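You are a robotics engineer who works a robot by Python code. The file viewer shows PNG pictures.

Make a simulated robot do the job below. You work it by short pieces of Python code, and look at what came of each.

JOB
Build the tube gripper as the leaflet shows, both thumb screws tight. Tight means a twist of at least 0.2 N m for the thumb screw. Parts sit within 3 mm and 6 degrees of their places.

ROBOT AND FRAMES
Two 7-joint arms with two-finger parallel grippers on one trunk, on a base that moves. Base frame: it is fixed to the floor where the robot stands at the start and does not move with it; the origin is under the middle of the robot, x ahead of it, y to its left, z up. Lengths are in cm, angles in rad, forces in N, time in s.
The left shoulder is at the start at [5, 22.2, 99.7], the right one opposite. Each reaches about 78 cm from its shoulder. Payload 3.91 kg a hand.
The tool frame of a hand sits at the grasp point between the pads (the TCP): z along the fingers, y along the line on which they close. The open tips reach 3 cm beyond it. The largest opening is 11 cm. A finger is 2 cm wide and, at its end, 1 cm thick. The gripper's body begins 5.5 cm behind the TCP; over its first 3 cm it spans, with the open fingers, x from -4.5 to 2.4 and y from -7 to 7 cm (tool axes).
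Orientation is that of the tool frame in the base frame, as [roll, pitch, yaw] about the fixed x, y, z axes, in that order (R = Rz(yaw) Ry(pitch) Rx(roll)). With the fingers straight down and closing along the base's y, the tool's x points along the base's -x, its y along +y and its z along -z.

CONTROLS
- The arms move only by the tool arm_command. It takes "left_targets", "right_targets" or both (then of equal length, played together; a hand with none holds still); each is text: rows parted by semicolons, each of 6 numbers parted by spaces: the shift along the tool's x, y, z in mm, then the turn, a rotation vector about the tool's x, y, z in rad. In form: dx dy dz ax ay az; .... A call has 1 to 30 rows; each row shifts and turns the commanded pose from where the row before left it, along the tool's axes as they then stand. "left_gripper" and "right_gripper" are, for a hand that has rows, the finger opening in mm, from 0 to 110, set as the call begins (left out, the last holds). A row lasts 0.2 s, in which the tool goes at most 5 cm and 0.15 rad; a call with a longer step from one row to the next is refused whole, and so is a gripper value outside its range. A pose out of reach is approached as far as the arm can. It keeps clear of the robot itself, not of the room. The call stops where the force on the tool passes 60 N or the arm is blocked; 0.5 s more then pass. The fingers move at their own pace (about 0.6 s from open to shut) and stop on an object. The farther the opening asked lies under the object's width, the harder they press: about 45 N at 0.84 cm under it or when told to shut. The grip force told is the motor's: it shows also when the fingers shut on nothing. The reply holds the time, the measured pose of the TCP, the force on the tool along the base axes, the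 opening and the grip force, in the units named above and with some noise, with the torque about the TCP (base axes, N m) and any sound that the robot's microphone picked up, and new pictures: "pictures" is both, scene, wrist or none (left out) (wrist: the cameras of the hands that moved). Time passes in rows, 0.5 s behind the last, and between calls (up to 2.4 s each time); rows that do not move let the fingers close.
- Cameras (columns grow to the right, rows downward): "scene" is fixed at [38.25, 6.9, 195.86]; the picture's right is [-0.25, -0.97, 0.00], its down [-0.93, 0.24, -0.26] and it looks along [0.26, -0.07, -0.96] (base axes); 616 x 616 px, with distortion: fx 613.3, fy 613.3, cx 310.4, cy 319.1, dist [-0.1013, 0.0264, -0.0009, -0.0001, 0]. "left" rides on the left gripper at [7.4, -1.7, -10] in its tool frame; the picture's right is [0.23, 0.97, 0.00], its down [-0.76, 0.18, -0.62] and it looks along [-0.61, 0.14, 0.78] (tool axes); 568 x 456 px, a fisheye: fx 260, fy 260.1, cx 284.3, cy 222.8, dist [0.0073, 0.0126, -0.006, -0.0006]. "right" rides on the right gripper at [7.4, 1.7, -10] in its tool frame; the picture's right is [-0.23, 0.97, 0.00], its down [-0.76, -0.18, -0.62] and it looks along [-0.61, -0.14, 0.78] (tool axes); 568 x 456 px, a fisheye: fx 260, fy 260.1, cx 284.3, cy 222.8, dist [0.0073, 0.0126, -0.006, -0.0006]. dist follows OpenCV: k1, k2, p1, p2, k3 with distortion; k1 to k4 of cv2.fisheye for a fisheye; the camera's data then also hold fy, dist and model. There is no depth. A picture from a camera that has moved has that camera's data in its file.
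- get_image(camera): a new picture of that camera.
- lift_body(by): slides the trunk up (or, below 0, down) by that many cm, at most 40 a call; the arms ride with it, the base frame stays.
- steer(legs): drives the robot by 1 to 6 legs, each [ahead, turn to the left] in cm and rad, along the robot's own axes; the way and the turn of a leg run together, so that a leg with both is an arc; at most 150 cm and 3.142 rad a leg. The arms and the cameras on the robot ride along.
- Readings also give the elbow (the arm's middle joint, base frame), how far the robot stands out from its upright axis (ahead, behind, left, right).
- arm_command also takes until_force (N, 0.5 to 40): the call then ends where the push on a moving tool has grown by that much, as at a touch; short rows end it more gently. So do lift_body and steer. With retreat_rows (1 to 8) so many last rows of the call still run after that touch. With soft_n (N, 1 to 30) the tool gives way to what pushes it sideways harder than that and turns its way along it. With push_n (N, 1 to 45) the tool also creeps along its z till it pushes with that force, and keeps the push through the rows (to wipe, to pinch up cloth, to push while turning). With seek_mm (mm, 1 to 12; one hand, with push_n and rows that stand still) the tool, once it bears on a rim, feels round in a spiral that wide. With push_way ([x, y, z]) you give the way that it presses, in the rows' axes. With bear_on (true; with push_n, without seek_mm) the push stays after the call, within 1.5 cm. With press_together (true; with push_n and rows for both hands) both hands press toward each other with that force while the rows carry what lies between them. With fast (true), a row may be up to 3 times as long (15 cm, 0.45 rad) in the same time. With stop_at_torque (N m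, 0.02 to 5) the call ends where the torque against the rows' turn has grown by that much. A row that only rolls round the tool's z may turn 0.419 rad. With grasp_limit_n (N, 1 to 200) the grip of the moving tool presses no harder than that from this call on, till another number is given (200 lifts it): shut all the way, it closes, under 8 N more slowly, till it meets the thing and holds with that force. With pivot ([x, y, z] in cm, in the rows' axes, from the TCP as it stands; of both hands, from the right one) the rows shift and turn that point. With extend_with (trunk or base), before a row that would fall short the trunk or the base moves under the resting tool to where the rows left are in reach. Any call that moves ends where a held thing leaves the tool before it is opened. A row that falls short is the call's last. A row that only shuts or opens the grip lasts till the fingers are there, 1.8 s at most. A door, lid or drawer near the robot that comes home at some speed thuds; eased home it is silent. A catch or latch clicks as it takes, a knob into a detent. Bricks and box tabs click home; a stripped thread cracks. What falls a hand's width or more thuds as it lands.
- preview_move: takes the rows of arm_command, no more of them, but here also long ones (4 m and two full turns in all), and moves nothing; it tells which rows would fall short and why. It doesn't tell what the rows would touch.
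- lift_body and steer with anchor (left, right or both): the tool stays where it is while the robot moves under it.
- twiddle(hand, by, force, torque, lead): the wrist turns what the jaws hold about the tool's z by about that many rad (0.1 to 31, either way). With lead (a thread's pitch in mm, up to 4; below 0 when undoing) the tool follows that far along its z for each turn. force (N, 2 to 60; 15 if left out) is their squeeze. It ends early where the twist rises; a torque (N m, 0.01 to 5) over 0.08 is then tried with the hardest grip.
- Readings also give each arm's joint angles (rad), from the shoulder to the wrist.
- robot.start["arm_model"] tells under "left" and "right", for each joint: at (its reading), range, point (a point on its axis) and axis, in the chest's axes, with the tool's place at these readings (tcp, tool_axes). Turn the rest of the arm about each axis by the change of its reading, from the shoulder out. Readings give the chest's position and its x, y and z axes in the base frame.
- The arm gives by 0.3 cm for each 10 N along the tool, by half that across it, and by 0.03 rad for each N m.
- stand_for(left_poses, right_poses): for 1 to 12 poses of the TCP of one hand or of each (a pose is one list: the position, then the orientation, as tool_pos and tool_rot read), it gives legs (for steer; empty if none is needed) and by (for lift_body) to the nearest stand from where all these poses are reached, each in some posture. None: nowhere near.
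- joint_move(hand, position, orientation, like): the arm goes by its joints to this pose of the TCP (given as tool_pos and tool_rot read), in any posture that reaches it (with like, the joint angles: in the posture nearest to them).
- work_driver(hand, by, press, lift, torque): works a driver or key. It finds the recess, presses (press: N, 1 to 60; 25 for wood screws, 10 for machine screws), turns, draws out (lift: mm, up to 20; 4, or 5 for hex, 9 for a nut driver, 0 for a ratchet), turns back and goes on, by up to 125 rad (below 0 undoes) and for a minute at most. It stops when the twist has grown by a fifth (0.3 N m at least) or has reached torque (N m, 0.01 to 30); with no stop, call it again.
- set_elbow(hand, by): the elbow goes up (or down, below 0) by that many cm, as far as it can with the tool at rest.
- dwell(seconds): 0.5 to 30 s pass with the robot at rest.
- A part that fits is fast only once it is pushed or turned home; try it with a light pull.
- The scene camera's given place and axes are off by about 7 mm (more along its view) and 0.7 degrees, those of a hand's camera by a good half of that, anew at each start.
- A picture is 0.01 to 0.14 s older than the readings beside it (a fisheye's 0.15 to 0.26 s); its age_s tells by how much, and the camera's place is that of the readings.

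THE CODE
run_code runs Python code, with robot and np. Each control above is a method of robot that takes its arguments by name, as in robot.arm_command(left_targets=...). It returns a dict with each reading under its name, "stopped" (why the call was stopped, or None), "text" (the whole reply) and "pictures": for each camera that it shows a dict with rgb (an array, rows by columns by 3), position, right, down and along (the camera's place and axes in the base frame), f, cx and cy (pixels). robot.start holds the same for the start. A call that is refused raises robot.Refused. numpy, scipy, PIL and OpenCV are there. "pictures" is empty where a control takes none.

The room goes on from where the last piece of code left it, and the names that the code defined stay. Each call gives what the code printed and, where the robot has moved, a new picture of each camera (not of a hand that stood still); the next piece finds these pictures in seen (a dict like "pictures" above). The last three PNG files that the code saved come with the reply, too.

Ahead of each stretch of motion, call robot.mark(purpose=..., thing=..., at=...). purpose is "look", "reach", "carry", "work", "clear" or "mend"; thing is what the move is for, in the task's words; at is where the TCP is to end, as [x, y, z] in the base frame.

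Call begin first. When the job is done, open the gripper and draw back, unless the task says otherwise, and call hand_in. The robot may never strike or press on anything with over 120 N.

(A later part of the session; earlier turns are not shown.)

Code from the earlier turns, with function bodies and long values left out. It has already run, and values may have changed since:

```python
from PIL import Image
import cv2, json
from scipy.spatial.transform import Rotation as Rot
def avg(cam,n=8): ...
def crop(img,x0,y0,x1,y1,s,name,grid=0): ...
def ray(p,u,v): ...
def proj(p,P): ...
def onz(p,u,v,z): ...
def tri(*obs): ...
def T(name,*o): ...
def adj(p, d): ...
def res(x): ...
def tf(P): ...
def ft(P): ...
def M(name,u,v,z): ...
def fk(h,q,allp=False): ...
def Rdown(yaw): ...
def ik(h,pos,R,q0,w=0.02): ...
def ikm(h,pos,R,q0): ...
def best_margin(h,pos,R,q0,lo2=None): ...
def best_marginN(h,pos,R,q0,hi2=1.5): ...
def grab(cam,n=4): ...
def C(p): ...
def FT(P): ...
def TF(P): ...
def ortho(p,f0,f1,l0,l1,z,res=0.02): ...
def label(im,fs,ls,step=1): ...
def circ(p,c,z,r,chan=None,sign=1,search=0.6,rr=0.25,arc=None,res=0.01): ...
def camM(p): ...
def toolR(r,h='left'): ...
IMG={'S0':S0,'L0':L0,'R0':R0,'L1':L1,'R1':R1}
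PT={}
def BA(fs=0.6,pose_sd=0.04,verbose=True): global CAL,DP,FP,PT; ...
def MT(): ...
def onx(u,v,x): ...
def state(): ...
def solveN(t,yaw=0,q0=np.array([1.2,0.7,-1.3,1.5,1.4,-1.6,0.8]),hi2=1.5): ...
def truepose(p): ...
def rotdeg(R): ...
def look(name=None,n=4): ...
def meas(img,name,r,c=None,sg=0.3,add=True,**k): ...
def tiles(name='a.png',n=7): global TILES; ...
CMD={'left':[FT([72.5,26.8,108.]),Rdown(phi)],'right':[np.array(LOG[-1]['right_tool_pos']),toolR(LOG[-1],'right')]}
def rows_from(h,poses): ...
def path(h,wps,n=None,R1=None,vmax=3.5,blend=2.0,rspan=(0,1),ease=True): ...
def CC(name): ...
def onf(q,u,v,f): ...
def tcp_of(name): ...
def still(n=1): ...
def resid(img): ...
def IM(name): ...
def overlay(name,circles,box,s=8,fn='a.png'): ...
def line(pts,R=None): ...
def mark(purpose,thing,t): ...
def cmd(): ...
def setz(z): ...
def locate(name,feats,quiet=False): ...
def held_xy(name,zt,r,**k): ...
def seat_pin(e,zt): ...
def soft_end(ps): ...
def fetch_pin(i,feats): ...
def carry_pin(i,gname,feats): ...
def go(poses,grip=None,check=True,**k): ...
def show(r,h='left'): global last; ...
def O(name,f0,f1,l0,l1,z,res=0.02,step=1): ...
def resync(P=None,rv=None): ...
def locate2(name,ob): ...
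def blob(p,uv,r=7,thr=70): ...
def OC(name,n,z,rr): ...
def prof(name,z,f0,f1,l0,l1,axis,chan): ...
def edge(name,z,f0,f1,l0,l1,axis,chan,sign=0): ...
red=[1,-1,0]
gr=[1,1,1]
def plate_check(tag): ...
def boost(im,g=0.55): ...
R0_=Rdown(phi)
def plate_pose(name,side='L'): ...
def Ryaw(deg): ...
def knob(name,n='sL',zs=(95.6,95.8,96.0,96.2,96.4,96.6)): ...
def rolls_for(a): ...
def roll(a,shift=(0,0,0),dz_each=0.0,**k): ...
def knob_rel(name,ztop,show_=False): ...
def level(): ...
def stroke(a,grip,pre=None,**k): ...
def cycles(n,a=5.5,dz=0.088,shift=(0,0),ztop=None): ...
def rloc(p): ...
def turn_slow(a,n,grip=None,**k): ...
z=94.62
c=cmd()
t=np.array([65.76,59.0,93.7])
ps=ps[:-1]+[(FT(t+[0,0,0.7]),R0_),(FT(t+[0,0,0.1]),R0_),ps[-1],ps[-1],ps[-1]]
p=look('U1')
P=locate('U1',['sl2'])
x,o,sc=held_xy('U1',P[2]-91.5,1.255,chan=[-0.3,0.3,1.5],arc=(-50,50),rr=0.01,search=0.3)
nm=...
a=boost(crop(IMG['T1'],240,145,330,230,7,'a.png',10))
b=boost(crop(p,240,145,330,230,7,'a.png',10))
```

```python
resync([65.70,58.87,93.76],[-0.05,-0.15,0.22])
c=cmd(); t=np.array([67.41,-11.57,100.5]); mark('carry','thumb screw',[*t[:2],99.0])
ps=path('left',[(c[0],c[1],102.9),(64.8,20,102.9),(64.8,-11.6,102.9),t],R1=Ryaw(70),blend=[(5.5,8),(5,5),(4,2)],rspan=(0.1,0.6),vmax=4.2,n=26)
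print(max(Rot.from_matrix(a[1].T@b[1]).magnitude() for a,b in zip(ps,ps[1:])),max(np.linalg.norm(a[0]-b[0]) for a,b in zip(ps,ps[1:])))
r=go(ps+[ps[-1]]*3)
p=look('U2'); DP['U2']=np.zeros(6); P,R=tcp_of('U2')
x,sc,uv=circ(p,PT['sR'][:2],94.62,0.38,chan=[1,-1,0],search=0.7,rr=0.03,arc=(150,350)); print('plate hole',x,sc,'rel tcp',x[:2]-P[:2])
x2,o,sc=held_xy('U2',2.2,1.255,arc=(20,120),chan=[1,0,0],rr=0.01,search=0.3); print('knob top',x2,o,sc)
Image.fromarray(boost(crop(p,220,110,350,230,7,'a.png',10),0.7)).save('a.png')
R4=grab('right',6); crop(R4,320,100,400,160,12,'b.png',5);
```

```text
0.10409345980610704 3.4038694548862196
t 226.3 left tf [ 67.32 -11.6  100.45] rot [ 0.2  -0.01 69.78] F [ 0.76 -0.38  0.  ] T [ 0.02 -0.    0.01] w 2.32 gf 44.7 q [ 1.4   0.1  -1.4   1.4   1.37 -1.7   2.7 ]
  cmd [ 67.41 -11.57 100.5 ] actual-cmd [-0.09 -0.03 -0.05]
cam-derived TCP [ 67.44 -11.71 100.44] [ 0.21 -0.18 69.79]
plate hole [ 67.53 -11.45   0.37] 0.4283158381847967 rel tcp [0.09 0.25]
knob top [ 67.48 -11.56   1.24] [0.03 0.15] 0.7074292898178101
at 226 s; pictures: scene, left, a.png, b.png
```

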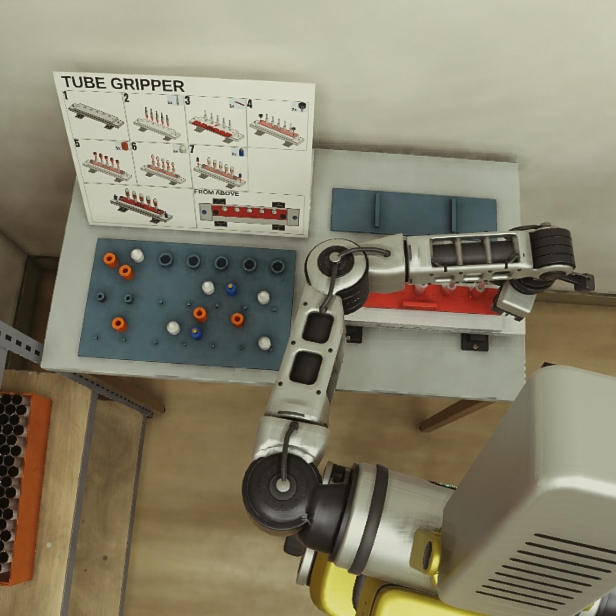

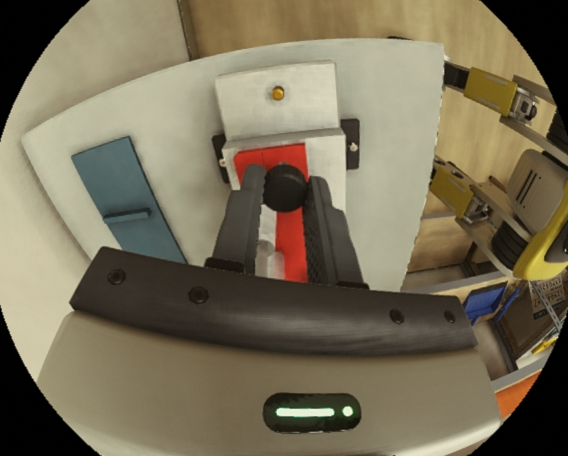

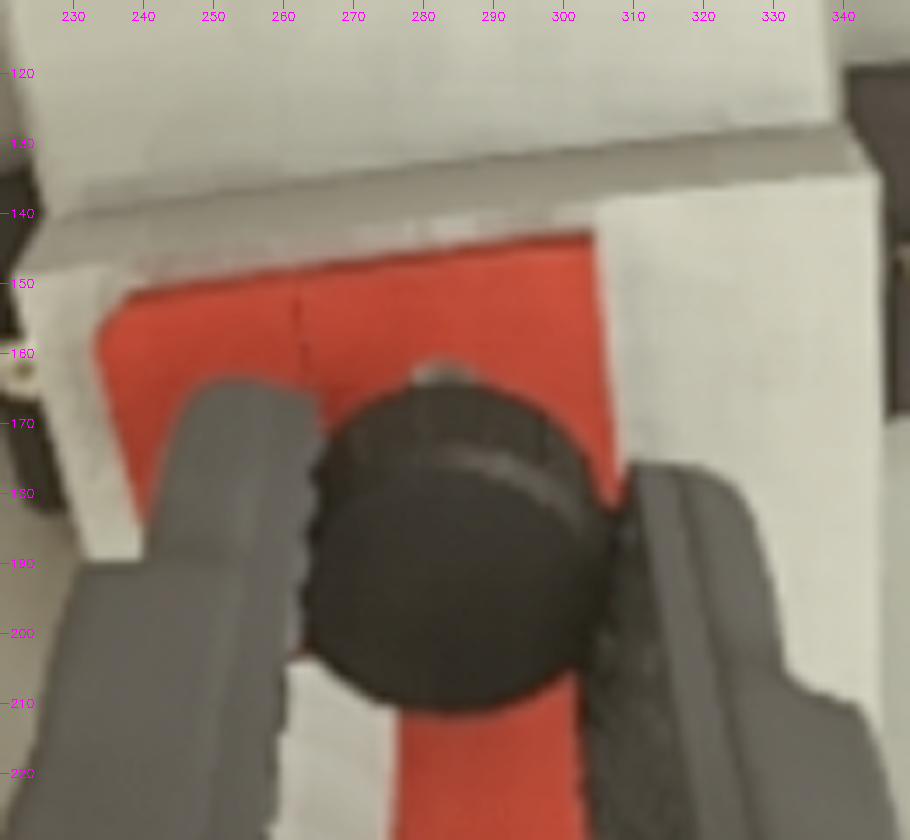

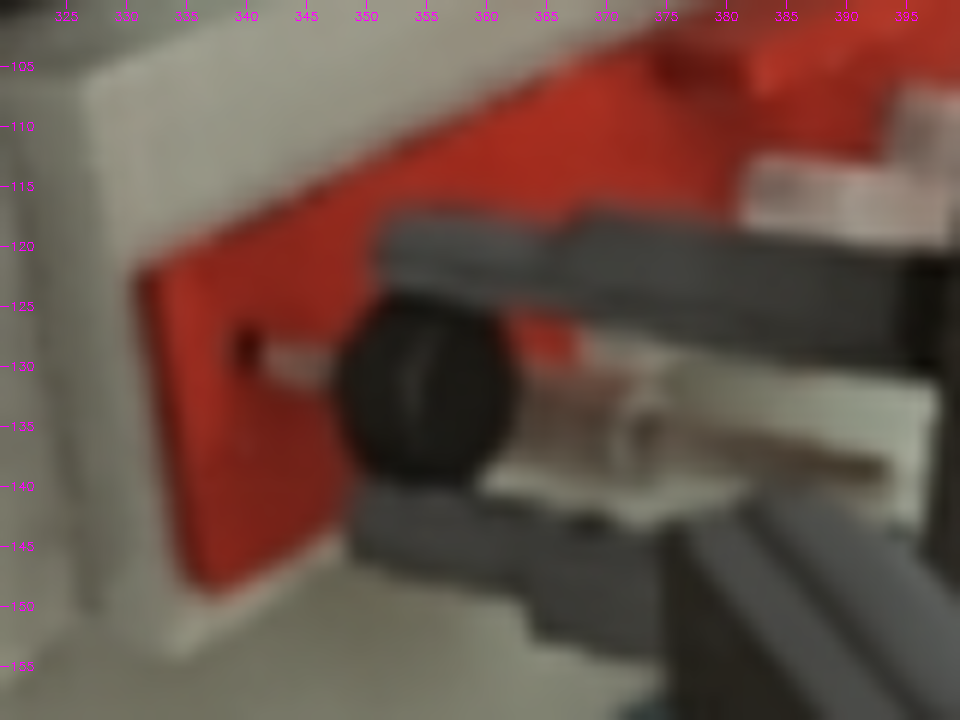

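```python
t=cmd()+[0.04,0.11,0]
r=go(line([(t[0],t[1],z) for z in (100.2,99.9,99.7,99.5,99.3,99.1,98.95,98.8,98.65,98.5,98.35)]),until_force=5)
p=look('U3'); z=(r['left_tool_pos'][2]+p['position'][2]-10)/2; setz(z); print(z)
R4=grab('right',6); crop(R4,320,100,400,160,12,'b.png',5);
```

```text
t 228.0 left tf [ 67.28 -11.46  99.67] rot [ 0.1  -0.08 69.78] F [-0.19  0.57  1.3 ] T [ 0.04  0.01 -0.01] w 2.32 gf 44.6 q [ 1.38  0.11 -1.4   1.4   1.36 -1.69  2.7 ]
  > stopped in row 6 (left hand): the force on the tool changed by as much as was asked; the commanded pose now lies on the row's line, as far along as the tool got
  cmd [ 67.45 -11.46  98.35] actual-cmd [-0.17 -0.    1.32]
cam-derived TCP [ 67.33 -11.6   99.74] [ 0.06 -0.1  69.76]
99.7
at 228 s; pictures: scene, left, b.png
```

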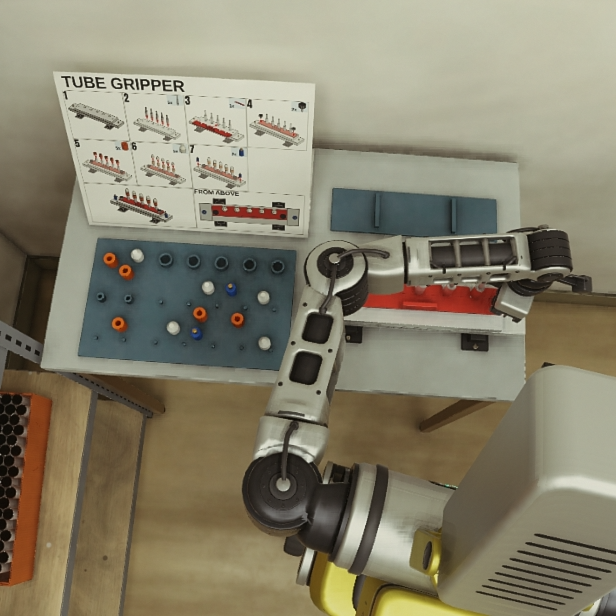

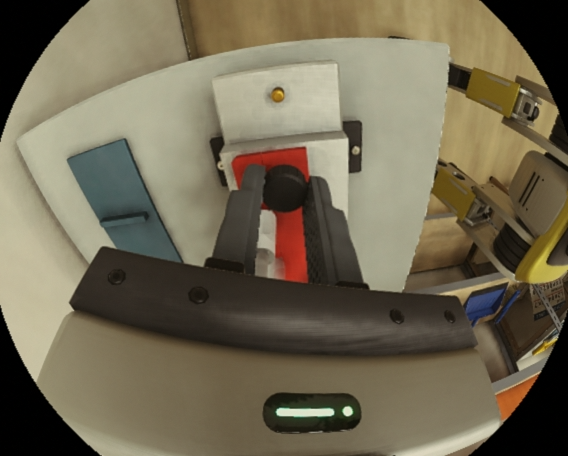

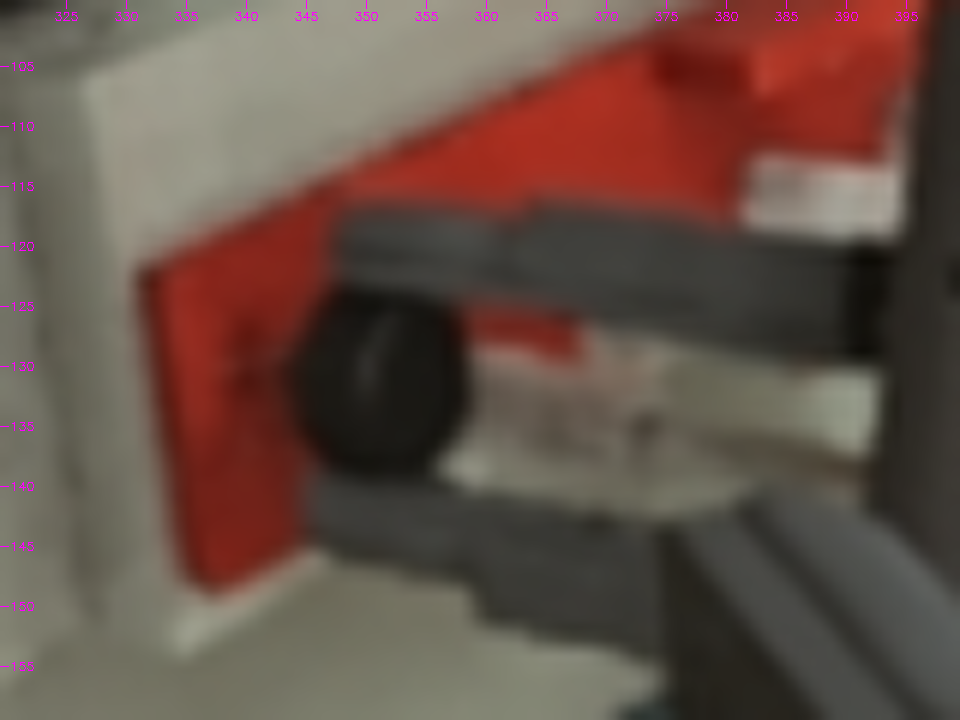

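```python
for nm in ('U2','U3'):
    DP[nm]=np.zeros(6); P,R=tcp_of(nm)
    ne=edge(nm,94.62,65.4,66.5,-12.6,-11.8,0,red); fe=edge(nm,94.62,70.1,71.2,-12.4,-11.9,0,red); en=edge(nm,94.62,66.3,67.0,-13.5,-12.4,1,red); en2=edge(nm,94.62,69.0,70.0,-13.5,-12.4,1,red)
    bf=edge(nm,94.18,62.7,63.7,-12.8,-11.8,0,gr); bb=edge(nm,94.18,71.05,71.9,-12.8,-12.2,0,gr); be=edge(nm,94.18,63.8,65.3,-13.6,-12.6,1,gr)
    print(nm,'tcp',P,'plate near',ne,'far',fe,'width',round(fe-ne,3),'end',en,en2,'block',bf,bb,be)
print('P1 plate width',edge('P1',90.1,88.7,89.7,-12.2,-11,0,red),edge('P1',90.1,83.9,84.9,-12.2,-11,0,red),'ends',edge('P1',90.1,85,87,-13.5,-12.4,1,red),edge('P1',90.1,85,87,15.8,16.9,1,red))
Image.fromarray(np.hstack([boost(O(nm,62.5,72,-15,-8,94.62,0.0125,0.5),0.8) for nm in ('U2','U3')])).save('a.png')
```

```text
U2 tcp [ 67.44 -11.71 100.44] plate near 65.965 far 70.759 width 4.794 end -12.902 -12.897 block 63.267 71.518 -13.089
U3 tcp [ 67.33 -11.6   99.74] plate near 65.831 far 70.635 width 4.804 end -12.863 -12.812 block 63.108 71.39 -13.01
P1 plate width 89.121 84.112 ends -12.874 16.244
at 228 s; pictures: a.png
```

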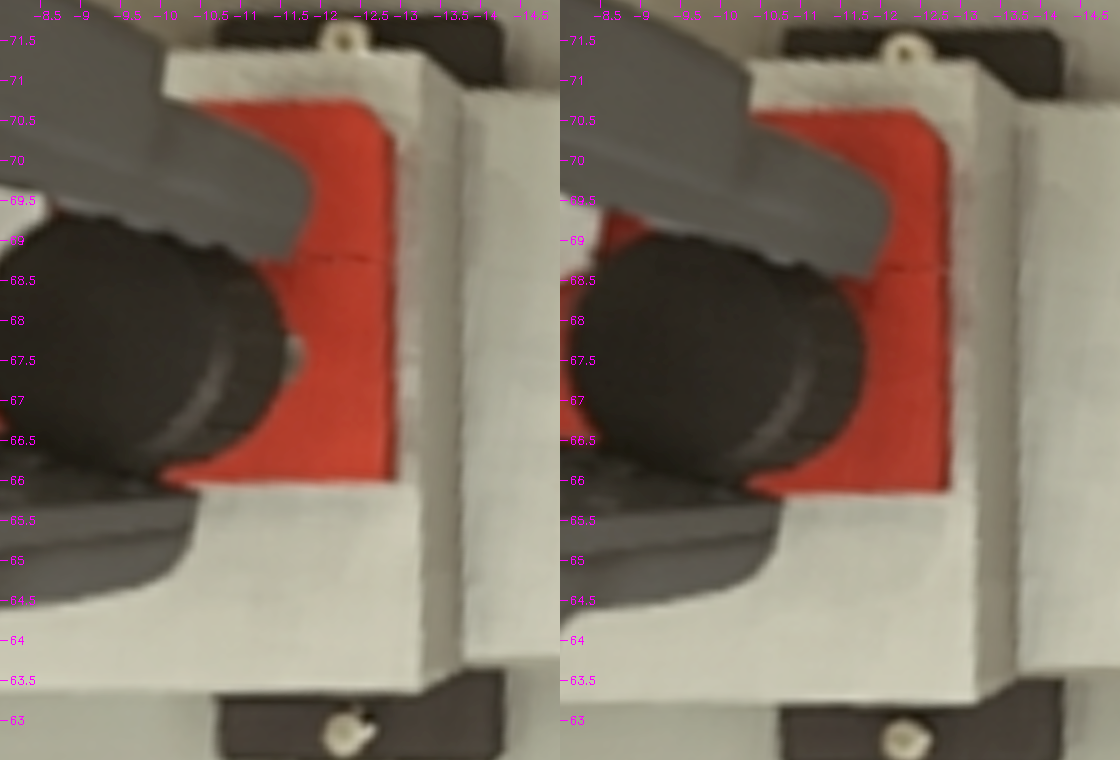

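```python
t=cmd()+[0.05,0.17,0]; z0=t[2]
r=go(line([(t[0],t[1],z0+dz) for dz in (0.0,0.0,-0.05,-0.2,-0.35,-0.5,-0.65,-0.8,-0.95,-1.1,-1.25,-1.4)]),until_force=5)
p=look('U4'); z=(r['left_tool_pos'][2]+p['position'][2]-10)/2; setz(z); print(z)
def rframe(nm):
    DP[nm]=np.zeros(6); P,R=tcp_of(nm)
    bf=edge(nm,94.18,62.7,63.7,-12.8,-11.8,0,gr); bb=edge(nm,94.18,71.05,71.9,-12.8,-12.2,0,gr); be=edge(nm,94.18,63.8,65.3,-13.6,-12.6,1,gr)
    Pt=P-[(bf+bb)/2-67.32,be+13.10,0]; print(nm,'true tcp',Pt); return Pt
P=rframe('U4')
```

```text
t 230.9 left tf [ 67.31 -11.37  98.53] rot [ 0.03  0.02 69.78] F [-2.56 -0.55 -0.5 ] T [-0.06 -0.02  0.  ] w 2.32 gf 44.4 q [ 1.36  0.11 -1.41  1.4   1.34 -1.67  2.7 ]
  > stopped in row 12 (left hand): the force on the tool changed by as much as was asked; the commanded pose now lies on the row's line, as far along as the tool got
  cmd [ 67.5  -11.29  98.3 ] actual-cmd [-0.19 -0.08  0.23]
cam-derived TCP [ 67.37 -11.29  98.74] [ 0.16 -0.16 69.66]
98.62
U4 true tcp [ 67.42 -11.52  98.74]
at 231 s; pictures: scene, left
```

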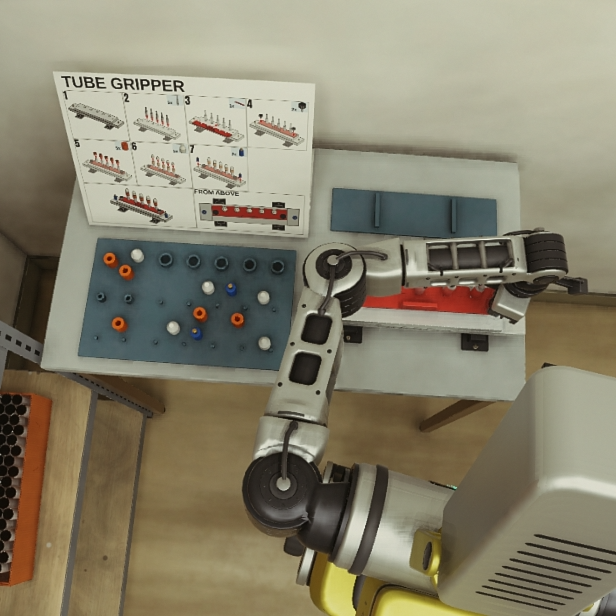

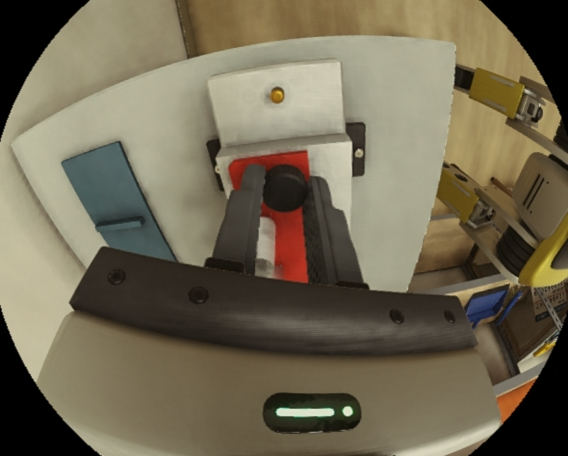

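```python
resync([67.42,-11.5,98.62],[0.08,-0.05,69.75])
mark('work','thumb screw',[67.42,-11.5,98.3])
r=roll(5.4,shift=(-0.06,0,0),push_n=4,stop_at_torque=0.25)
p=look('U5')
```

```text
t 234.9 left tf [ 67.36 -11.53  98.56] rot [  0.3   -0.04 120.6 ] F [-2.82  0.52  4.8 ] T [0.03 0.01 0.03] w 2.32 gf 45.2 q [ 1.44  0.12 -1.52  1.4   1.44 -1.59 -2.68]
cam-derived TCP [ 67.34 -11.47  98.84] [  0.17  -0.11 120.59]
at 235 s; pictures: scene, left
```

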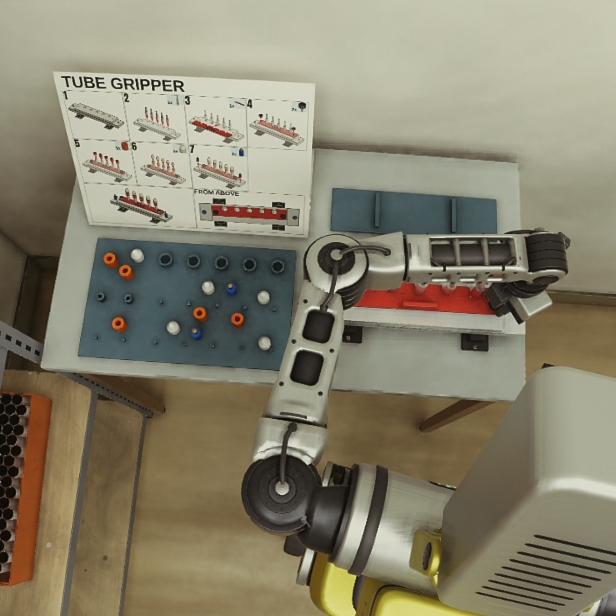

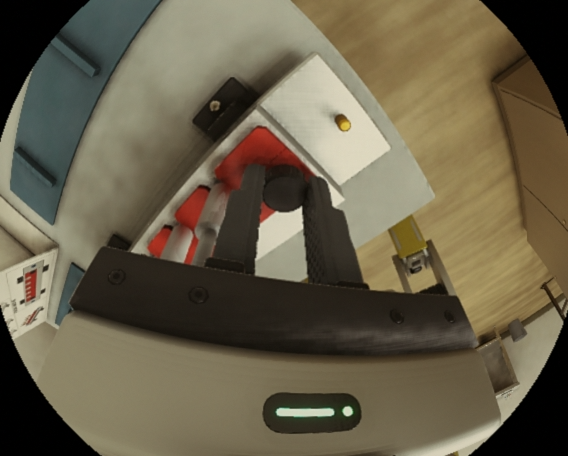

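```python
setz(98.4)
stroke(-5.4,30,pre=(CMD['left'][0]+FT([0,0,0.12]),CMD['left'][1]))
knob_rel('U6',96.55); P=rframe('U6')
Image.fromarray(boost(crop(IMG['U6'],220,120,350,240,5,'a.png',10),0.7)).save('a.png')
```

```text
t 239.0 left tf [ 67.39 -11.48  98.62] rot [ 0.09  0.14 69.95] F [-0.44  0.06 -0.1 ] T [-0.01 -0.    0.  ] w 3.03 gf 0.0 q [ 1.23  0.08 -1.23  1.4   1.18 -1.8   2.66]
   rows 17 took 4.1
cam-derived TCP [ 67.47 -11.36  98.7 ] [ 0.03  0.03 69.91]
knob rel: along view 0.146 across 0.109 => across shift (f,l) [-0.1   0.04] sc 0.55
U6 true tcp [ 67.46 -11.5   98.7 ]
at 239 s; pictures: scene, left, a.png
```

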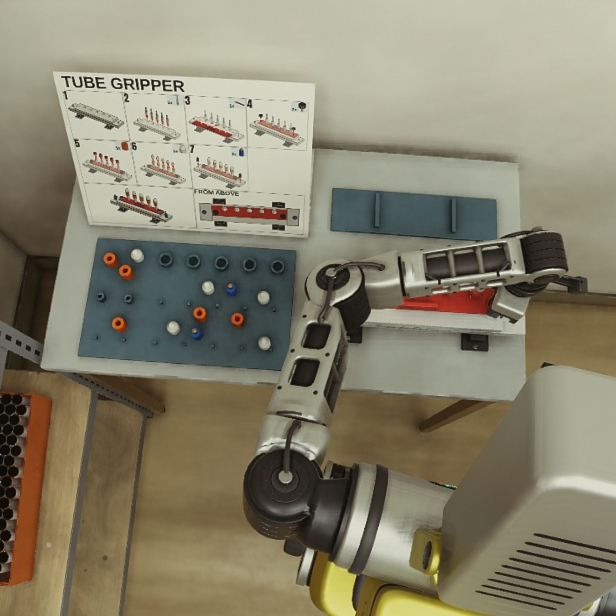

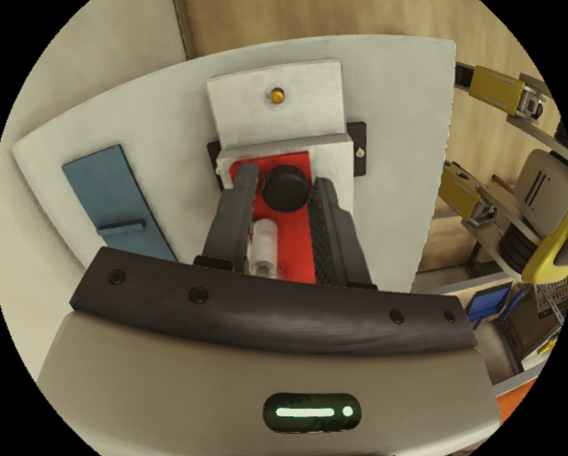

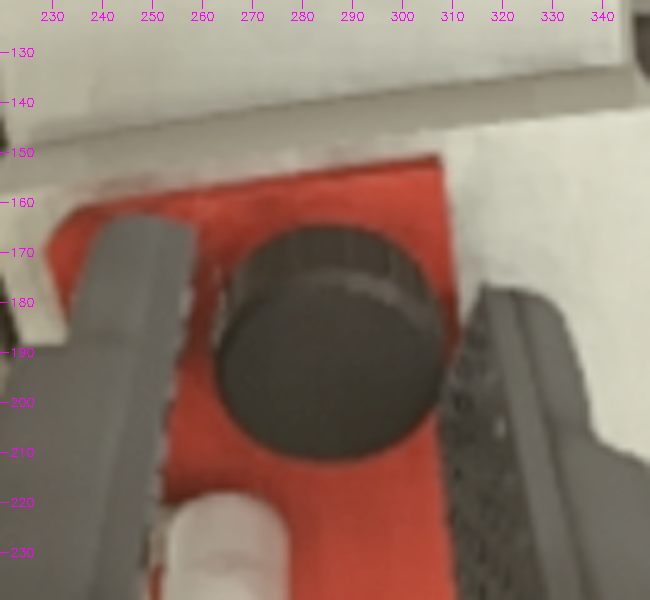

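```python
resync([67.46,-11.5,98.66],[0.06,0.08,69.9])
r=stroke(5.4,0,pre=(CMD['left'][0]+FT([-0.06,0.02,-0.04]),CMD['left'][1]),grasp_limit_n=15,stop_at_torque=0.12)
if not r['stopped']: r=cycles(4,a=5.4,dz=0.086)
knob_rel('U7',96.3)
```

```text
t 243.3 left tf [ 67.31 -11.4   98.47] rot [  0.39  -0.02 120.37] F [-3.13 -0.11  0.7 ] T [-0.03 -0.05 -0.01] w 2.38 gf 12.2 q [ 1.46  0.12 -1.54  1.4   1.47 -1.57 -2.69]
   rows 17 took 4.3
t 247.4 left tf [ 67.42 -11.25  98.51] rot [ 0.04  0.33 70.06] F [-0.67  0.72  0.2 ] T [ 0.03  0.   -0.01] w 2.97 gf 0.0 q [ 1.22  0.08 -1.22  1.4   1.16 -1.8   2.66]
   rows 17 took 4.1
t 251.4 left tf [ 67.3  -11.29  98.44] rot [  0.27   0.05 120.25] F [-3.22 -1.09  0.1 ] T [ 0.05 -0.1  -0.02] w 2.38 gf 13.0 q [ 1.45  0.13 -1.54  1.4   1.46 -1.57 -2.69]
   rows 16 took 4.0
t 255.5 left tf [ 67.34 -11.26  98.43] rot [-0.03  0.21 70.18] F [ 0.35 -0.09 -0.8 ] T [0.01 0.   0.03] w 2.95 gf 0.0 q [ 1.22  0.08 -1.22  1.4   1.16 -1.8   2.66]
   rows 17 took 4.1
t 259.5 left tf [ 67.16 -11.37  98.21] rot [  0.31  -0.3  120.31] F [-3.07 -0.3  -0.1 ] T [ 0.04 -0.04  0.03] w 2.39 gf 12.6 q [ 1.45  0.12 -1.54  1.4   1.45 -1.57 -2.69]
   rows 16 took 4.0
t 263.3 left tf [ 67.2  -11.36  98.22] rot [ 0.17  0.35 70.06] F [-0.06 -0.76 -0.6 ] T [-0.    0.01 -0.03] w 2.99 gf 0.2 q [ 1.23  0.08 -1.24  1.4   1.18 -1.8   2.66]
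   rows 17 took 3.8
t 266.5 left tf [ 67.3  -11.57  98.29] rot [  -0.53   -0.05 -127.62] F [1.17 0.61 0.7 ] T [-0.07  0.05 -0.04] w 2.37 gf 12.8 q [ 1.4   0.12 -1.48  1.4   1.4  -1.61 -0.74]
  > stopped in row 11 (left hand): the torque grew by the amount asked; the commanded pose is now the measured one
   rows 16 took 3.2
cam-derived TCP [ 67.22 -11.45  98.33] [  -0.52   -0.12 -127.92]
knob rel: along view 0.073 across 0.022 => across shift (f,l) [ 0.02 -0.01] sc 0.81
at 267 s; pictures: scene, left
```

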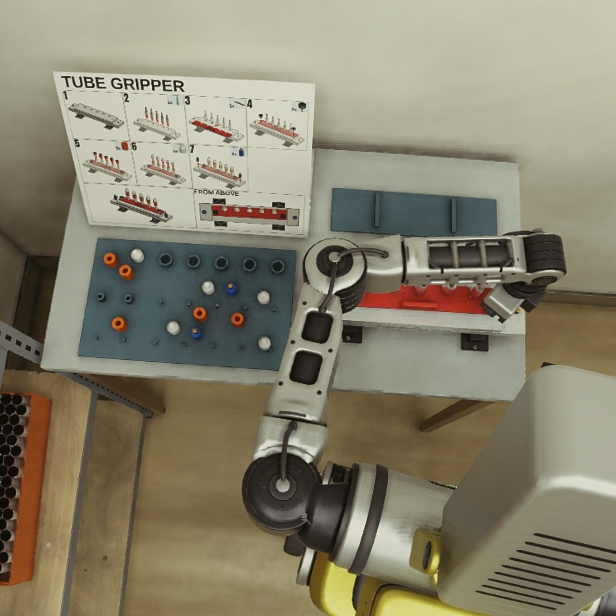

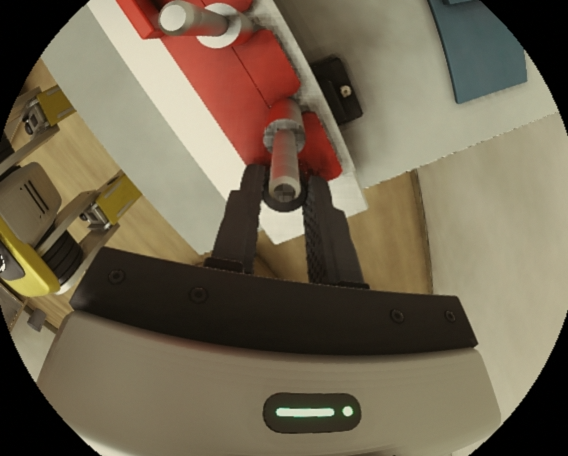

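```python
resync([67.3,-11.5,98.3],[-0.52,-0.08,-127.75])
r=turn_slow(1.35,10,grip=0,grasp_limit_n=200,stop_at_torque=0.6)
```

```text
t 269.8 left tf [ 67.31 -11.41  98.13] rot [  0.35  -0.29 155.89] F [-0.84  3.09  0.1 ] T [0.24 0.01 0.33] w 2.36 gf 42.7 q [ 1.44  0.12 -1.52  1.4   1.44 -1.58 -2.07]
at 270 s; pictures: scene, left
```

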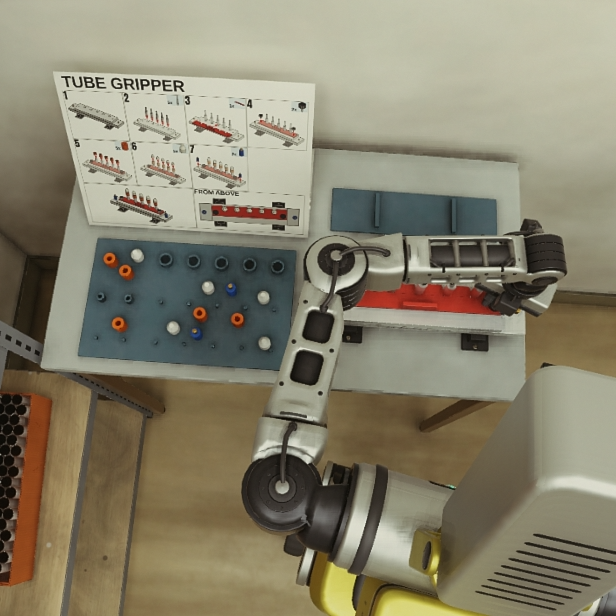

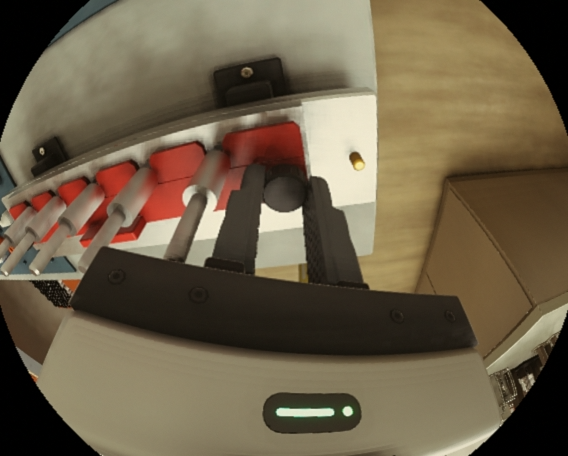

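```python
c=cmd(); mark('clear','thumb screw',c+[-0.3,-0.3,2.6]); r=go(still(),grip=30)
r=go(path('left',[c+[-0.1,-0.2,2.7]],n=3))
p=look('U8'); print('cmd rot',rotdeg(CMD['left'][1]))
IMG['S11']=grab('scene',10)
PT['sl4']=np.array([70.7,54.75,90.88])
for n in ('sl1','sl2','sl3','sl4','sl5'):
    x,sc,uv=circ(IMG['S11'],PT[n][:2],90.88,0.45,chan=[1,0.5,0],search=0.5); print(n,x,x[:2]-PT[n][:2],round(sc,2))
    if n=='sl4': PT[n][:2]=x[:2]
Image.fromarray(O('S11',55,78,22,63,90.88,0.03,2)).save('a.png')
```

```text
t 270.4 left tf [ 67.21 -11.52  98.24] rot [  0.06   0.28 154.97] F [-0.03 -0.22 -0.2 ] T [0.01 0.   0.06] w 3.04 gf 0.0 q [ 1.44  0.12 -1.52  1.4   1.44 -1.58 -2.08]
  cmd [ 67.3 -11.5  98.3] actual-cmd [-0.09 -0.02 -0.06]
t 271.5 left tf [ 67.3  -11.74 100.83] rot [  0.1    0.43 154.97] F [-0.44  0.06 -0.1 ] T [ 0.01  0.03 -0.03] w 3.04 gf 0.0 q [ 1.48  0.12 -1.49  1.4   1.48 -1.62 -2.08]
  cmd [ 67.2 -11.7 101. ] actual-cmd [ 0.1  -0.04 -0.17]
cam-derived TCP [ 67.14 -11.77 100.84] [  0.22   0.41 154.95]
cmd rot [  0.4    0.43 154.9 ]
sl1 [63.01 33.2   0.48] [ 0.01 -0.02] 0.58
sl2 [60.72 54.45  0.49] [-0.   -0.03] 0.67
sl3 [63.61 40.07  0.49] [-0.01  0.02] 0.59
sl4 [70.69 54.66  0.46] [-0.01 -0.09] 0.64
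sl5 [72.84 57.99  0.44] [-0.  0.] 0.62
at 271 s; pictures: scene, left, a.png
```

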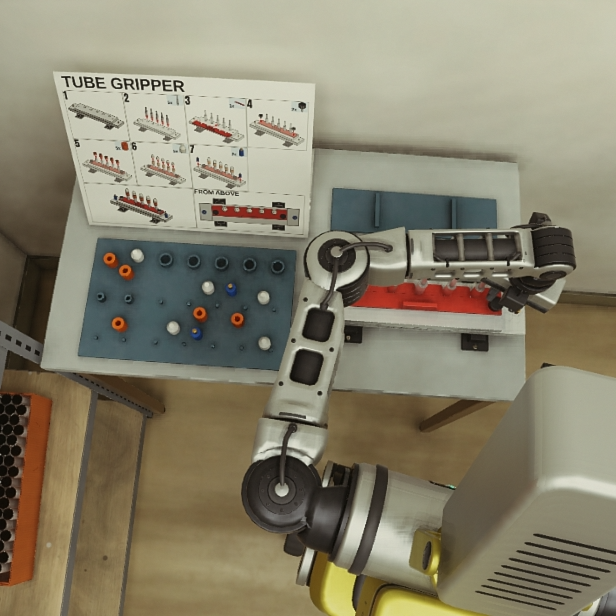

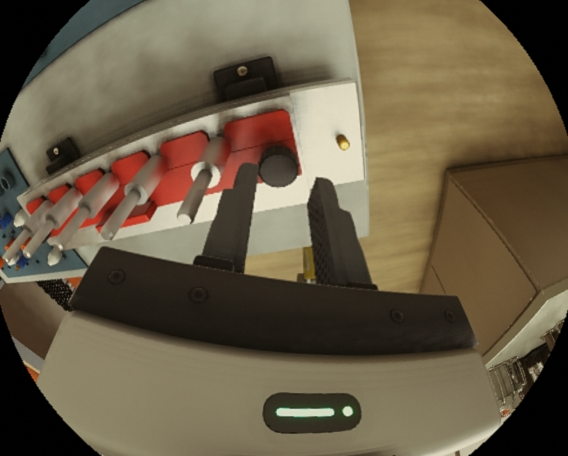

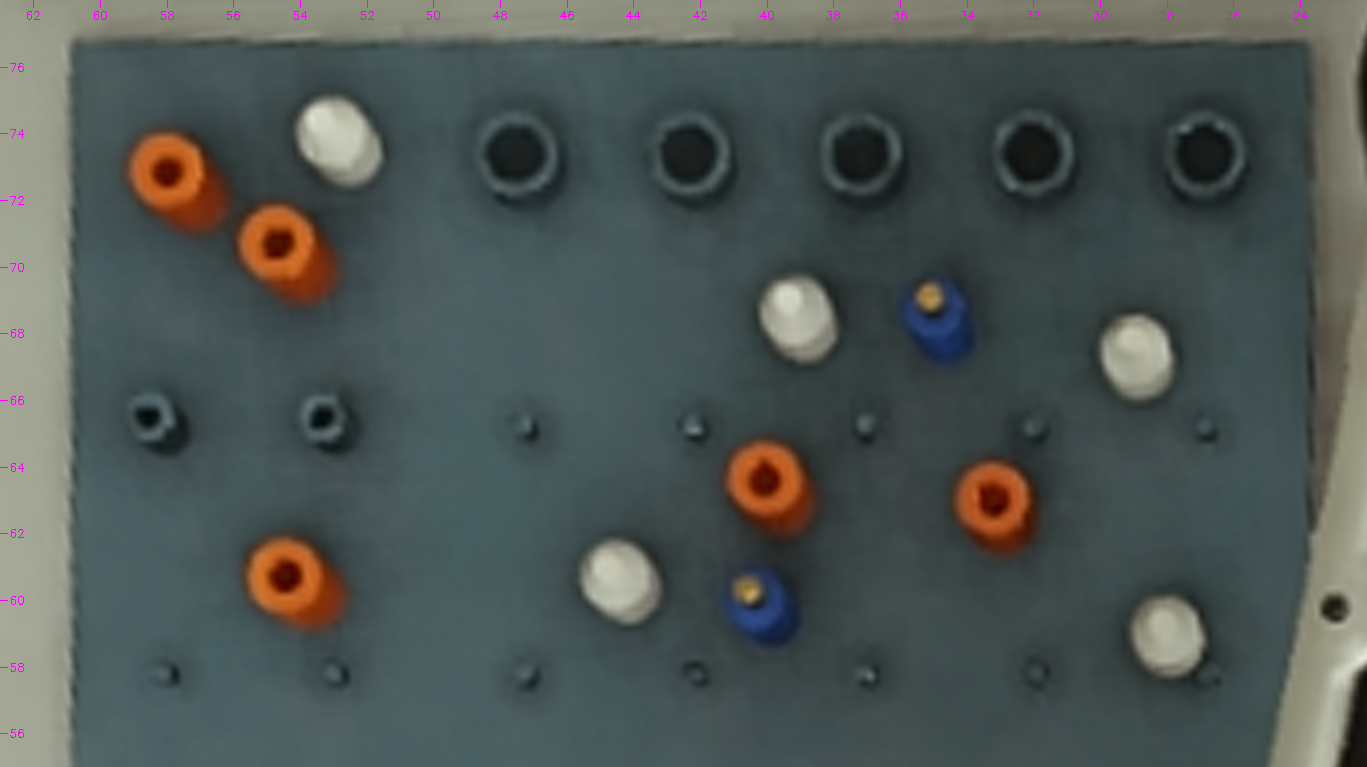

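```python
resync([67.22,-11.75,100.85],[0.16,0.42,154.96])
def with_yaw(ps,y0,y1,span=(0,1)):
    """replace the orientations: yaw from y0 to y1 (deg, table frame), levelling the tilt on the way"""
    Rc=CMD['left'][1]; tilt=Rot.from_matrix(Rc@Ryaw(y0).T).as_rotvec(); n=len(ps); out=[]
    for i,(p_,_) in enumerate(ps):
        u=np.clip(((i+1)/n-span[0])/(span[1]-span[0]),0,1)
        out.append((p_,Rot.from_rotvec(tilt*(1-u)).as_matrix()@Ryaw(y0+(y1-y0)*u)))
    return out
t=np.array([63.0,33.2,94.9]); mark('reach','orange sleeve',[63.0,33.2,92.15])
ps=with_yaw(path('left',[(64.2,-12.0,101.4),(63.6,22,101.0),(63.0,33.2,97.5),t],blend=[(2,2),(4,4),(3,2)],n=28),-205.04,0,(0.06,0.97))
print(max(Rot.from_matrix(a[1].T@b[1]).magnitude() for a,b in zip(ps,ps[1:])),[np.round(TF(q[0]),1).tolist() for q in ps[:6]])
r=go(ps+[ps[-1]]*2,grip=32)
p=look('V0'); P=locate('V0',['sl1','sl3','sl2','sl4'])
Image.fromarray(crop(p,210,110,370,250,5,'a.png',10)).save('a.png')
```

```text
0.1404481152233764 [[66.8, -11.8, 100.9], [65.7, -11.8, 101.1], [64.3, -10.9, 101.4], [64.1, -9.0, 101.4], [64.1, -7.0, 101.3], [64.1, -5.0, 101.3]]
t 277.6 left tf [62.98 33.26 94.92] rot [ 0.15  0.17 -0.02] F [ 0.25 -0.13  0.3 ] T [ 0.01 -0.01 -0.01] w 3.23 gf 0.2 q [ 1.14  1.61 -1.42  2.13  1.44 -1.33  0.76]
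  cmd [63.  33.2 94.9] actual-cmd [-0.02  0.06  0.02]
cam-derived TCP [63.02 33.29 94.98] [0.22 0.17 0.05]
V0 used ['sl1', 'sl3', 'sl2'] rms 0.68 tcp [62.86 33.25 94.89] [0.19 0.17 0.1 ] err [-0.14  0.05 -0.01]
at 278 s; pictures: scene, left, a.png
```

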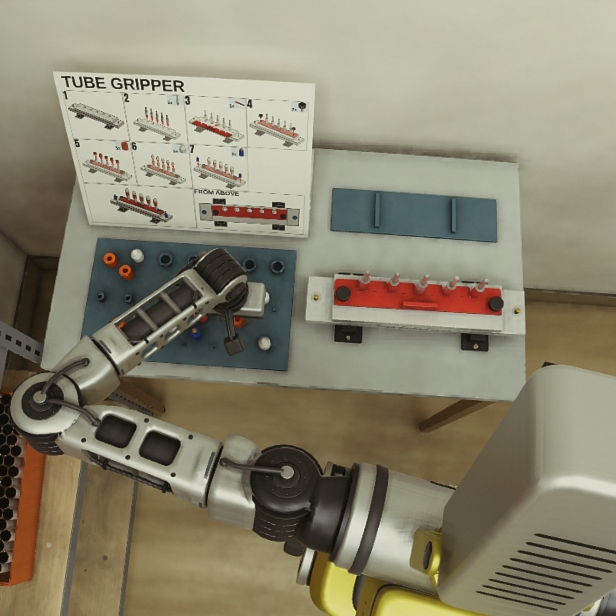

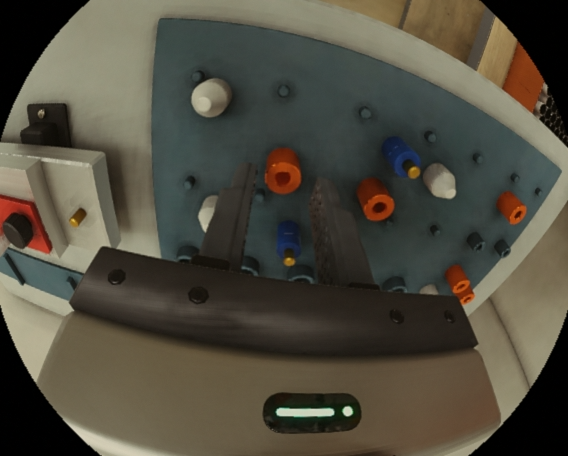

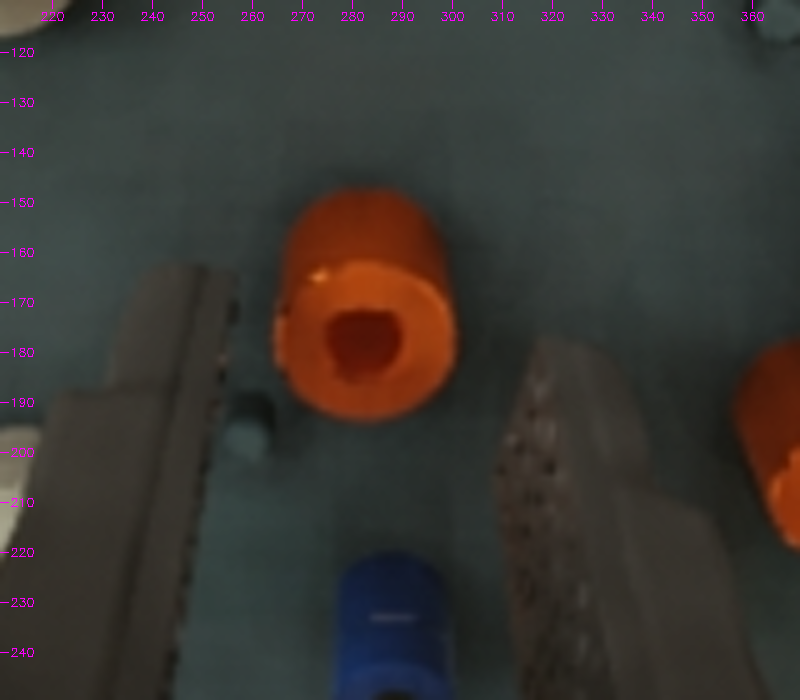

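```python
go(path('left',[(63.08,33.17,92.15)],n=3))
r=go(still(),grip=0)
p=look('V1'); P=locate('V1',['sl3','sl2','sl4'])
def sleeve_in_hand(nm,zt):
    x,o,sc=held_xy(nm,zt,1.12,chan=[1,0,-1],sign=-1,rr=0.06,search=0.3,arc=(-50+YAW(nm),50+YAW(nm))); x2,o2,sc2=held_xy(nm,zt,0.46,chan=[1,0.5,0],search=0.3)
    print('sleeve: outer',x[2].round(3),o,round(sc,2),'bore',x2[2].round(3),o2,round(sc2,2)); return o2
def YAW(nm): return rotdeg(tcp_of(nm)[1])[2]
zt=P[2]-90.88; print(zt); o=sleeve_in_hand('V1',zt)
crop(p,230,130,340,250,6,'a.png',10)
# pins' tips and shoulders in the scene picture and in U8
IMG['S12']=grab('scene',10)
Image.fromarray(np.vstack([O(k,66.5,72,-11,14.5,z,0.018) for k,z in (('S12',102.25),('U8',102.25),('T7',102.25),('T2',102.25))])).save('b.png')
```

```text
t 278.6 left tf [63.05 33.28 92.3 ] rot [ 0.15  0.23 -0.08] F [0.38 0.13 0.4 ] T [-0.01  0.03  0.01] w 3.23 gf 0.1 q [ 1.09  1.58 -1.45  2.1   1.38 -1.26  0.77]
  cmd [63.08 33.17 92.15] actual-cmd [-0.03  0.11  0.15]
t 279.2 left tf [63.05 33.28 92.29] rot [ 0.15  0.23 -0.08] F [-0.13  0.06  0.9 ] T [ 0.01 -0.01  0.01] w 1.97 gf 45.0 q [ 1.09  1.58 -1.45  2.1   1.38 -1.26  0.77]
  cmd [63.08 33.17 92.15] actual-cmd [-0.03  0.11  0.14]
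cam-derived TCP [63.1  33.28 92.3 ] [ 0.26  0.11 -0.15]
V1 used ['sl3', 'sl2', 'sl4'] rms 1.07 tcp [62.95 33.11 92.18] [ 0.27  0.12 -0.2 ] err [-0.13 -0.06  0.03]
1.2959726208065945
sleeve: outer 1.053 [0.12 0.02] 0.51 bore 0.46 [0.02 0.  ] 0.38
at 279 s; pictures: scene, left, a.png, b.png
```

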